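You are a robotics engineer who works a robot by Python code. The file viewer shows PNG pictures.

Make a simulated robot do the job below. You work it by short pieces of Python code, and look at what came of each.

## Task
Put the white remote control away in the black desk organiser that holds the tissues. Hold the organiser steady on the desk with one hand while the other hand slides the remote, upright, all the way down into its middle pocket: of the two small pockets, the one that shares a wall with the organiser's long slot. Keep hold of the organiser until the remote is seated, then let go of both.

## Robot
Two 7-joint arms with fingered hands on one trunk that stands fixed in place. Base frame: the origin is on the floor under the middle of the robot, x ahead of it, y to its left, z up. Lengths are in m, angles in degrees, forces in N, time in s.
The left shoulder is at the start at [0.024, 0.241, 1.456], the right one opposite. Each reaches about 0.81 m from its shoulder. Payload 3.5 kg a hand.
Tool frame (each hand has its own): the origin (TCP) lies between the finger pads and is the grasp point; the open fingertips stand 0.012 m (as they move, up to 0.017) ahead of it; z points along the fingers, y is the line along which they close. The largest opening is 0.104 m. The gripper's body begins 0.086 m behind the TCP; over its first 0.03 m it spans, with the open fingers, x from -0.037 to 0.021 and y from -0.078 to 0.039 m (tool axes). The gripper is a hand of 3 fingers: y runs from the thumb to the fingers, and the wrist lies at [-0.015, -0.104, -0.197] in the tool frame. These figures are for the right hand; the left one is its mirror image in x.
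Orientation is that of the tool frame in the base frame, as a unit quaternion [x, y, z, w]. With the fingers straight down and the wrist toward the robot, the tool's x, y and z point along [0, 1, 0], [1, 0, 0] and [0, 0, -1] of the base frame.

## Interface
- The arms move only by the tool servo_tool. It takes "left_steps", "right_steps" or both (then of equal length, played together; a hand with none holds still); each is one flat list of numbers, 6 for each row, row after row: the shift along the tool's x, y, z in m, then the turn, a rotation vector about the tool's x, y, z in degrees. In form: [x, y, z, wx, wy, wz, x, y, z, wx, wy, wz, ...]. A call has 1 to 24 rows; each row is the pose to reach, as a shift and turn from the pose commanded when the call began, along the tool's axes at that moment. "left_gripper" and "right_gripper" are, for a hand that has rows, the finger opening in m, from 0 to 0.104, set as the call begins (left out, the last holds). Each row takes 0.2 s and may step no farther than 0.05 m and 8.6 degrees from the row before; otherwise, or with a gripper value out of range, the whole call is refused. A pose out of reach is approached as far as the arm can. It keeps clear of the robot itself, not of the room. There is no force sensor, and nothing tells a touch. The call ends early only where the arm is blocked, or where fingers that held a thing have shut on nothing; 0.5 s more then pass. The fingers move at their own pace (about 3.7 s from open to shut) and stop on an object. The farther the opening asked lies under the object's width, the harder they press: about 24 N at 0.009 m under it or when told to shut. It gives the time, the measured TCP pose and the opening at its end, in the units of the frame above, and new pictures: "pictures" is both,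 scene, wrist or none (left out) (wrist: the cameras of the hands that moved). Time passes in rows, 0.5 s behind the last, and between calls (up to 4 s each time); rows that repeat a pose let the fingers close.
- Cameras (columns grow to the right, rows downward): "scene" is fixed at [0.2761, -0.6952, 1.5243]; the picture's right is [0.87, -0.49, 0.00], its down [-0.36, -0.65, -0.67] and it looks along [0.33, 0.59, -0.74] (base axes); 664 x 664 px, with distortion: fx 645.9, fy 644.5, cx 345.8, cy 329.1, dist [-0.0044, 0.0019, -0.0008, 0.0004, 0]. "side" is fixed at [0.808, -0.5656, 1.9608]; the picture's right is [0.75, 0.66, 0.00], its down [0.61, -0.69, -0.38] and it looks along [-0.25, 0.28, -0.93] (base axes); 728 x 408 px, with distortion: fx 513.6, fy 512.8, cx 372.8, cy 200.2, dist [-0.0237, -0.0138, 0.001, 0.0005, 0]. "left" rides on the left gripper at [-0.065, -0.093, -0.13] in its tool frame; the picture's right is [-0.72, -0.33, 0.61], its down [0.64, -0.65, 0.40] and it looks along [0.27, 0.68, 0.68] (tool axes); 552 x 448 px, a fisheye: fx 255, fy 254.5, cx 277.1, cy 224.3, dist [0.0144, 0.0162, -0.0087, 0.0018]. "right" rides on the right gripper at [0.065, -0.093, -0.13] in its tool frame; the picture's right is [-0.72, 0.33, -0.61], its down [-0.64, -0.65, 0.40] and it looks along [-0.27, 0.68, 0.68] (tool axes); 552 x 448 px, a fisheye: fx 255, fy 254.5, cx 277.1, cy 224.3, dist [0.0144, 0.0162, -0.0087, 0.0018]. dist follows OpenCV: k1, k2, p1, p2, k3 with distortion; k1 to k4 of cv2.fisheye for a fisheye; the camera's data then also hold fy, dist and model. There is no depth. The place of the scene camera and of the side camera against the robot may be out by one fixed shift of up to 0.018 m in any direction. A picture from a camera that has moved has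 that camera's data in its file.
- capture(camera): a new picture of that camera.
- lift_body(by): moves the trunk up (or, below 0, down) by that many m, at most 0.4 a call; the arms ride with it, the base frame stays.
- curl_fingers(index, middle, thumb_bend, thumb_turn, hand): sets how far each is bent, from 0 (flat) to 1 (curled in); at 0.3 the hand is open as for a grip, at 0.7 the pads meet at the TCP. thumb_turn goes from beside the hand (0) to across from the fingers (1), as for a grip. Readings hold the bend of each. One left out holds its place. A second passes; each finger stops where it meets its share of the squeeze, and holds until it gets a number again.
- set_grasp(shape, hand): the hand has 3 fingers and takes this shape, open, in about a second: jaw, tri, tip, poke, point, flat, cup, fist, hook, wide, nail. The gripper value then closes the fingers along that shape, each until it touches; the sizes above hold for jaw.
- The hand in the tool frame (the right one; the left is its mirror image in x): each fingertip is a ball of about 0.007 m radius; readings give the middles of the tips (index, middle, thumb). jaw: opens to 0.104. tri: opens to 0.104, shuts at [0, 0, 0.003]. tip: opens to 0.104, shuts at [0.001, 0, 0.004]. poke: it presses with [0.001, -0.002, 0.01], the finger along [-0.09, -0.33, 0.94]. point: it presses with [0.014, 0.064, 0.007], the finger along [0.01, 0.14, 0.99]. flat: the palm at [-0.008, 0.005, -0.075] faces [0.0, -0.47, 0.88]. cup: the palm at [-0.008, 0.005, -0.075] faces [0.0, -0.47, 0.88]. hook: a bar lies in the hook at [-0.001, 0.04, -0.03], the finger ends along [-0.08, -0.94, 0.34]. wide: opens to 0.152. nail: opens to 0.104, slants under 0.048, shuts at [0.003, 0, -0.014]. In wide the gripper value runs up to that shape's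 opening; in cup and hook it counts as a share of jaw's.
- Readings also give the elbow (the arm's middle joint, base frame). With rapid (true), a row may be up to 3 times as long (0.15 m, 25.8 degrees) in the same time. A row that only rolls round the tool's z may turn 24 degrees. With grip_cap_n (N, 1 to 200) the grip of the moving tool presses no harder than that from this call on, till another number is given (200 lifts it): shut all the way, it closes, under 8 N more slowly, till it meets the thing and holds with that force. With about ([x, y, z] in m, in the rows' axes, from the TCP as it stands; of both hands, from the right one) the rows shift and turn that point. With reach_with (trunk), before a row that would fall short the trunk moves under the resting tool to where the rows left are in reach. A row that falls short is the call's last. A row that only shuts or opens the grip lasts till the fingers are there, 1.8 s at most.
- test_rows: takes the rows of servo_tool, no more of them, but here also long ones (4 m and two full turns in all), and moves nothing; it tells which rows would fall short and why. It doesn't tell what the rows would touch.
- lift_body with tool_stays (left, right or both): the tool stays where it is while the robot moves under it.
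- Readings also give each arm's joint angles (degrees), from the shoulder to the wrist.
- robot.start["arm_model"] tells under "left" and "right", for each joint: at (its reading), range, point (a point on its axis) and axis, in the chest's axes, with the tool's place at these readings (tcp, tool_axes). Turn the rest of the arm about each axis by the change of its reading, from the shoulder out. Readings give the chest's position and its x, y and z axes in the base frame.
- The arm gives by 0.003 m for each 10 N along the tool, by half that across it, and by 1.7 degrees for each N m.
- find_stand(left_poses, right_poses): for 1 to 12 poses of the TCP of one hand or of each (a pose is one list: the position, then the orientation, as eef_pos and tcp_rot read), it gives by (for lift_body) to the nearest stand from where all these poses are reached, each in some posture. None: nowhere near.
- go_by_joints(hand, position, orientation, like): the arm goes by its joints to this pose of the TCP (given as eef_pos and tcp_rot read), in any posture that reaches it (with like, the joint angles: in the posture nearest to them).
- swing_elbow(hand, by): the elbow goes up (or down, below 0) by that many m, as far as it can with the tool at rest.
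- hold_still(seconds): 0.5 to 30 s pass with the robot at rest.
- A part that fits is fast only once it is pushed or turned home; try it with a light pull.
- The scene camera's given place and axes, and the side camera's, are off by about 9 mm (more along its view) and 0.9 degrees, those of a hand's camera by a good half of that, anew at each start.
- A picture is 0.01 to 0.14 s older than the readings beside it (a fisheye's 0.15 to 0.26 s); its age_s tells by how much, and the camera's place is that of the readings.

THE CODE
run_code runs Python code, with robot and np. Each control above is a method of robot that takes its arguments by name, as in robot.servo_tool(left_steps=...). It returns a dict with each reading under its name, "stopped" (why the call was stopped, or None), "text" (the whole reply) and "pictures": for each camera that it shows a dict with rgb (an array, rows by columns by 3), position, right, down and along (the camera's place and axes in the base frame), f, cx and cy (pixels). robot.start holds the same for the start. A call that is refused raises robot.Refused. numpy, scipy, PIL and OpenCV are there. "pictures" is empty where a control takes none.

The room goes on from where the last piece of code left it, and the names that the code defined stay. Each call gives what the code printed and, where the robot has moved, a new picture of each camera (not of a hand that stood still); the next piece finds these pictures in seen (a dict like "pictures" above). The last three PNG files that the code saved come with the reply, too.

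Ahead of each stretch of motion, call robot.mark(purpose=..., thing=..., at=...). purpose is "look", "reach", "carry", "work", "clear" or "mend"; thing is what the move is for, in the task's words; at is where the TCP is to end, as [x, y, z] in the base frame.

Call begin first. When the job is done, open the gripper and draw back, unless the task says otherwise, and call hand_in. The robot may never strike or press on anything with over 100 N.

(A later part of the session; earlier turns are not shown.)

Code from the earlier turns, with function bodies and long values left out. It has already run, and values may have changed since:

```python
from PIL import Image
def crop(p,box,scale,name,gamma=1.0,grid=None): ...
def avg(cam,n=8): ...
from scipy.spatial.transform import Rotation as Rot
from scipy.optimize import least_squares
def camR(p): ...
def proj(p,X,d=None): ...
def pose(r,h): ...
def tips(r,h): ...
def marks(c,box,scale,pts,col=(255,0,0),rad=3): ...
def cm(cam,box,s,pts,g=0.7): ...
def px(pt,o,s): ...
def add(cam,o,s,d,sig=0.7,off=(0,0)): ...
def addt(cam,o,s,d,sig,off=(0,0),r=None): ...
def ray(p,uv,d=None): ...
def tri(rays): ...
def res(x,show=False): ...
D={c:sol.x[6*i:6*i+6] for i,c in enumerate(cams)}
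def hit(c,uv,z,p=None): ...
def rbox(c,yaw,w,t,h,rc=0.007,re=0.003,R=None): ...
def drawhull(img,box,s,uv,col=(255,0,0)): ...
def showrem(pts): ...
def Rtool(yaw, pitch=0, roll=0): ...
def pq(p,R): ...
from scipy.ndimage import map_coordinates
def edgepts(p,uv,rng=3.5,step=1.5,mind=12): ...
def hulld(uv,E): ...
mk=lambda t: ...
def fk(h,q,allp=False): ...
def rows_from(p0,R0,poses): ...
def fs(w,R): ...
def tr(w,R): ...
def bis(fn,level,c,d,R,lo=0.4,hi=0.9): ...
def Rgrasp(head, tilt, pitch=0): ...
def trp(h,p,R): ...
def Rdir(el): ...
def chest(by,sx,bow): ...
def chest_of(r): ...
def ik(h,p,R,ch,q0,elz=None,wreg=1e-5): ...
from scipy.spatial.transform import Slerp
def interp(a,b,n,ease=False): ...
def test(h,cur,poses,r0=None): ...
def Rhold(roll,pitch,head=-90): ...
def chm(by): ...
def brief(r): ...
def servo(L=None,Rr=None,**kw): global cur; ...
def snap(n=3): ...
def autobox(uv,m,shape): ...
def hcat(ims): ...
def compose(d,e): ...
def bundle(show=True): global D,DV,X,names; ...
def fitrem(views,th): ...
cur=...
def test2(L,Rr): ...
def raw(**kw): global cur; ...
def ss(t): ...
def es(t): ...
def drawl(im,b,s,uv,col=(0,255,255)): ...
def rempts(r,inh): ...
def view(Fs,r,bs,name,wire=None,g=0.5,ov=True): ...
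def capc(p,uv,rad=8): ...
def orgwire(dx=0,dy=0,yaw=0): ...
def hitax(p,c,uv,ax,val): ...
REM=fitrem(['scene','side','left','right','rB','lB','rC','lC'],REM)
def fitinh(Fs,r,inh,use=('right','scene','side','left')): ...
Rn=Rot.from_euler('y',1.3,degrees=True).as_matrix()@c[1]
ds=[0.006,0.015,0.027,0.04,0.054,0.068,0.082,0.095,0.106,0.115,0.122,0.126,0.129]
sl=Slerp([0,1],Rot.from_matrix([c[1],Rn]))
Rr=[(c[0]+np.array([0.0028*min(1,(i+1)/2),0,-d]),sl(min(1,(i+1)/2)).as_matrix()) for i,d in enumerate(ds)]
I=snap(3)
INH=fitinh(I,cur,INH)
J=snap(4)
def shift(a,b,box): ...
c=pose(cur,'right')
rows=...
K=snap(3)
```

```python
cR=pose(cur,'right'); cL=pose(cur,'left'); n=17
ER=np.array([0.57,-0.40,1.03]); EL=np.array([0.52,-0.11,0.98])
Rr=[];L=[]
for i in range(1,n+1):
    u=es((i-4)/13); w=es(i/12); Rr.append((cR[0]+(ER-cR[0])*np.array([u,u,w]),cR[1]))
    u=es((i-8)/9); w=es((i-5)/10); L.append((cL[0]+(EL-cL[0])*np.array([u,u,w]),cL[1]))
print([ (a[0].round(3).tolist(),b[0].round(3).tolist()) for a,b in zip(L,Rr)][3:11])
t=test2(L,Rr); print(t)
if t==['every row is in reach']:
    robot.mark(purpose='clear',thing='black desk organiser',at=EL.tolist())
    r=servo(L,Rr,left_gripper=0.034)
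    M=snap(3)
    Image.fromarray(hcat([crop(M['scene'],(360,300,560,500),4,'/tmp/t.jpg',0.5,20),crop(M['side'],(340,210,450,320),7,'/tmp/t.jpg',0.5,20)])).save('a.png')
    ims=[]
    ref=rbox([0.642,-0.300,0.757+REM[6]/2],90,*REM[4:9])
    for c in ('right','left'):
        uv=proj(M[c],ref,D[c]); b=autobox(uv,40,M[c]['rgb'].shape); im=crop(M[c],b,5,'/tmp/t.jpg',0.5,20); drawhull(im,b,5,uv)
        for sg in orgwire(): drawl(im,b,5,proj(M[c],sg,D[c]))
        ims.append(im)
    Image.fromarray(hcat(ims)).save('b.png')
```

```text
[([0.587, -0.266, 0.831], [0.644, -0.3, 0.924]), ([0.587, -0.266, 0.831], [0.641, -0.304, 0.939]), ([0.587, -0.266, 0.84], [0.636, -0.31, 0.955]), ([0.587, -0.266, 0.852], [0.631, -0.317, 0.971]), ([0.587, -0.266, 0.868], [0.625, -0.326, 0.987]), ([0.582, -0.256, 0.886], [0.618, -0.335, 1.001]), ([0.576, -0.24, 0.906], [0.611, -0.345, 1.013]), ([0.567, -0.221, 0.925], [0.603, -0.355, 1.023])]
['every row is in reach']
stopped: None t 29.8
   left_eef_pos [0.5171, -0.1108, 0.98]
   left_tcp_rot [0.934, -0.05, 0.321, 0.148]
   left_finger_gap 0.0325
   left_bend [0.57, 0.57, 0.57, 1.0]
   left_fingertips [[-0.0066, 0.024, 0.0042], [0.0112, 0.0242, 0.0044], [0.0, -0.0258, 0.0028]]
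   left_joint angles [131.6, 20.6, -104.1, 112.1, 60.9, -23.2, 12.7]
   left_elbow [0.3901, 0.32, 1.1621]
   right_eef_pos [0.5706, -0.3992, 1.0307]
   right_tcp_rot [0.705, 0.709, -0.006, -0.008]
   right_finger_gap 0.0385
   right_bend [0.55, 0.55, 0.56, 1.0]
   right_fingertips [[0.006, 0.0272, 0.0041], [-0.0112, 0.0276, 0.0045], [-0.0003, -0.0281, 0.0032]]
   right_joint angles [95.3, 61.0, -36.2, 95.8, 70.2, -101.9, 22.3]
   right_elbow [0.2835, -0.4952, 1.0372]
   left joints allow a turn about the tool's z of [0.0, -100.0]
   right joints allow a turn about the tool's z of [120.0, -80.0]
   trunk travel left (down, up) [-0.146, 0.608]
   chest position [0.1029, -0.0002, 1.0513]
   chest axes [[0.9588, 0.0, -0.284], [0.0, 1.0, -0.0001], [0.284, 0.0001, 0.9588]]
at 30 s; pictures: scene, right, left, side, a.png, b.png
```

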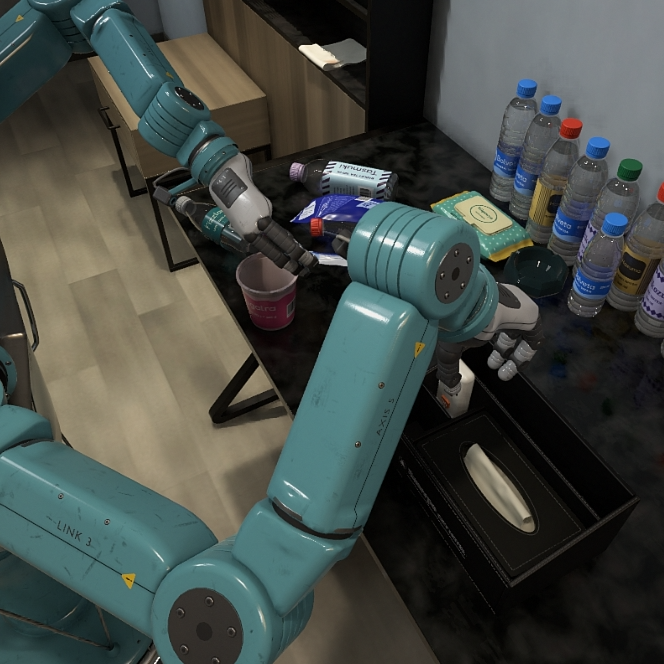

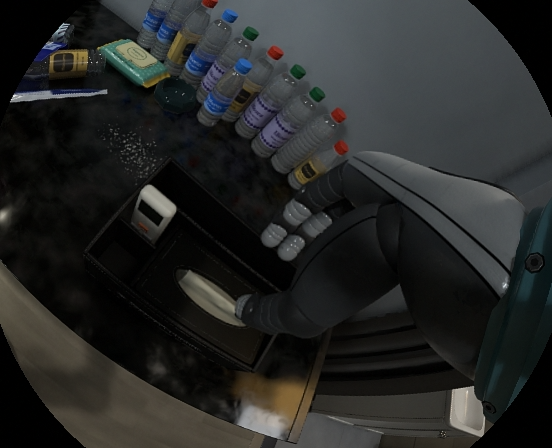

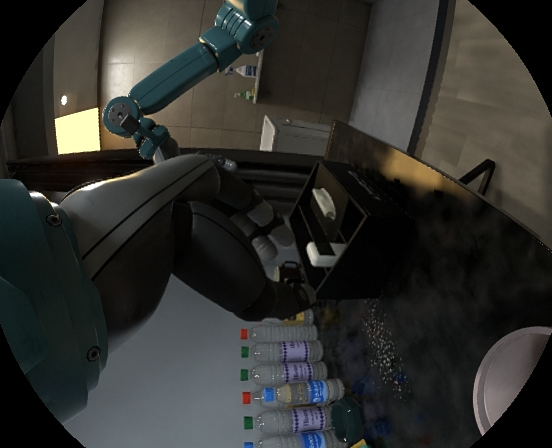

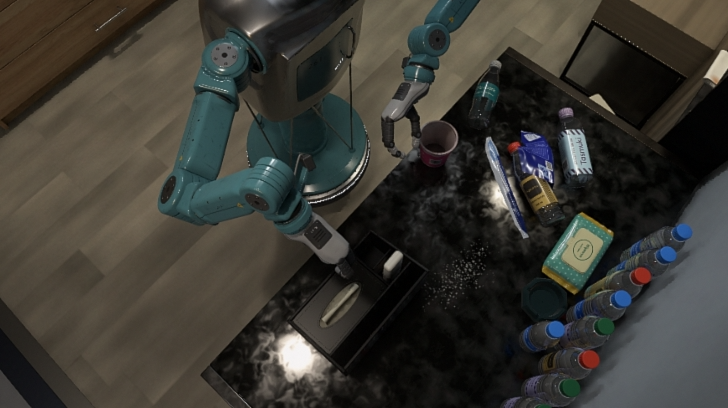

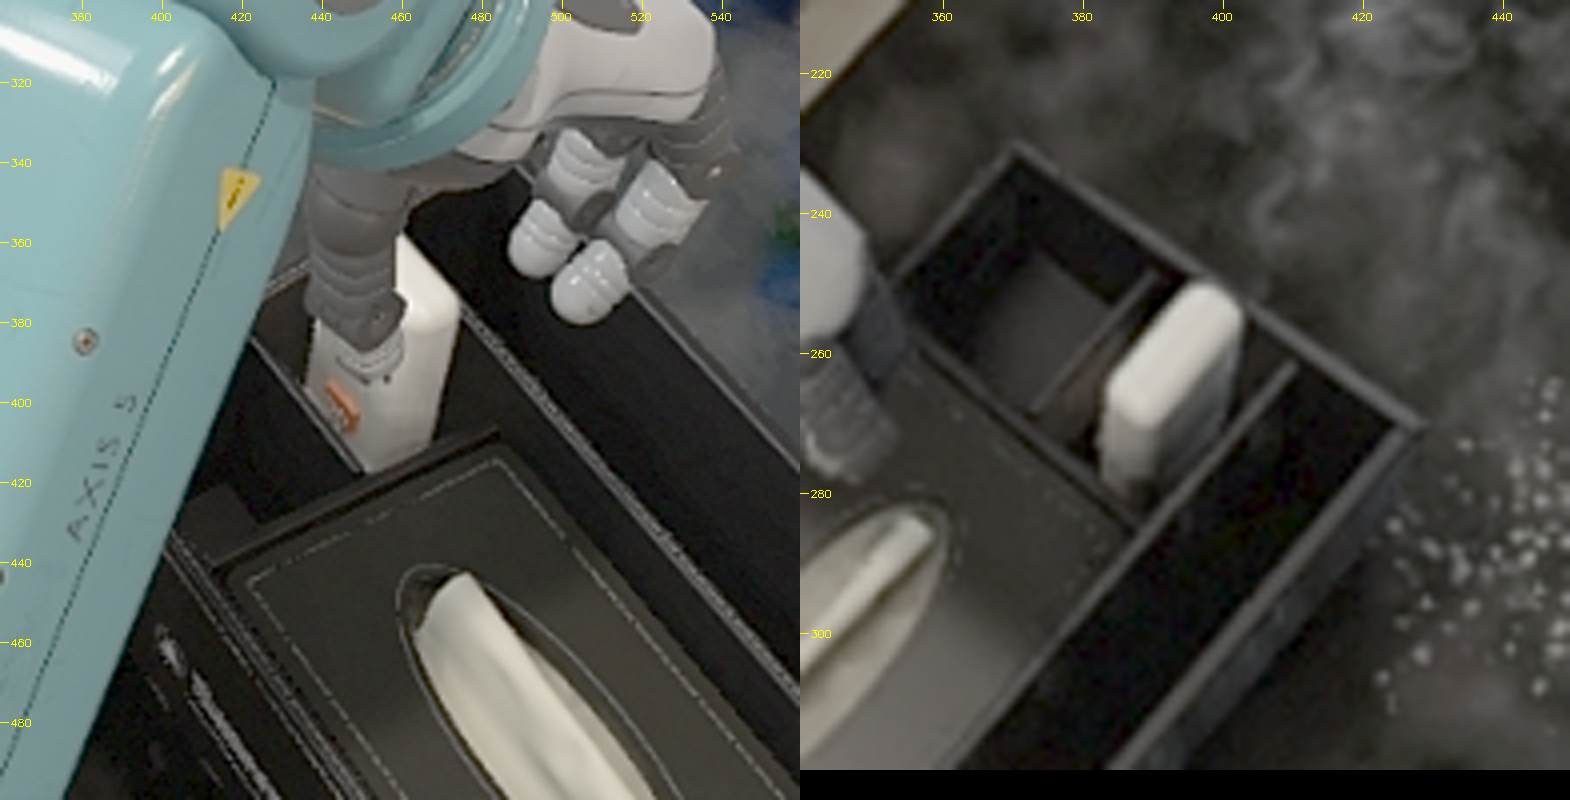

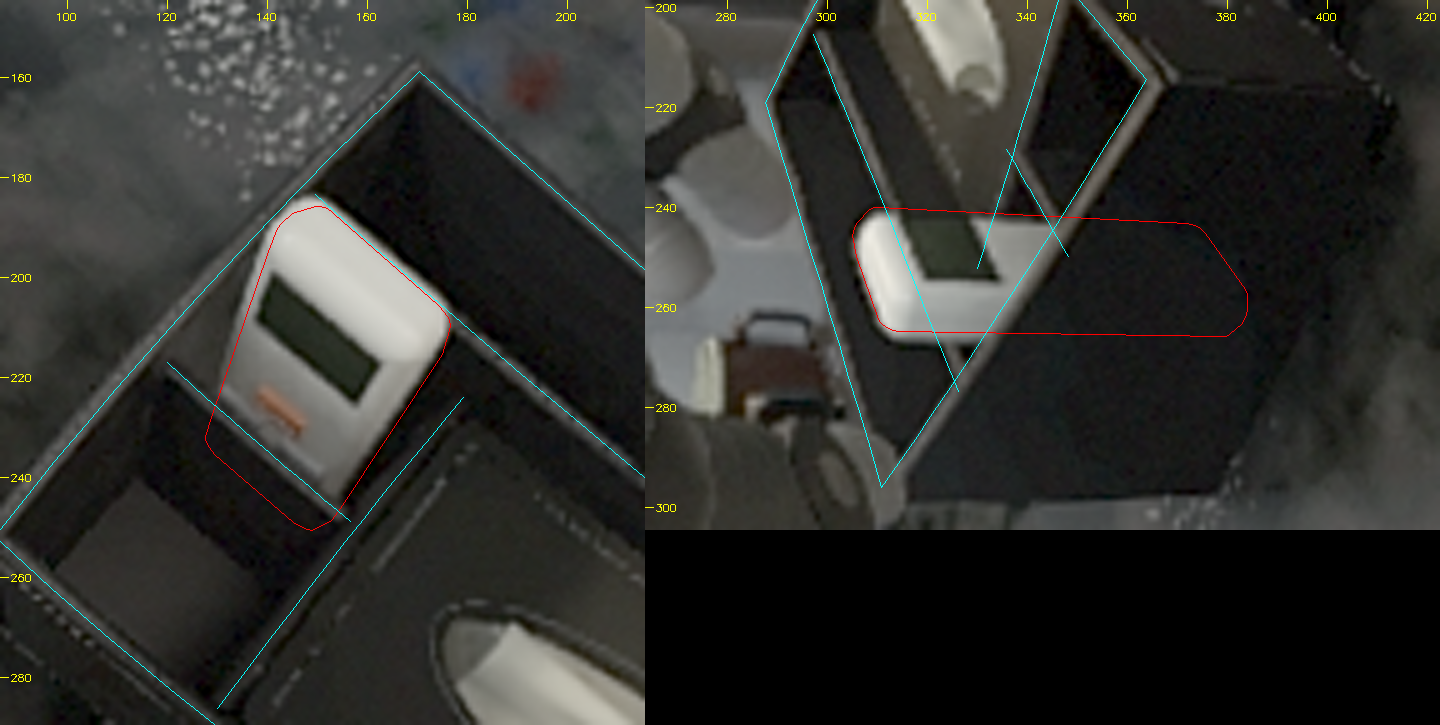

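Request:
hand_in()

```text
Handed in.
```

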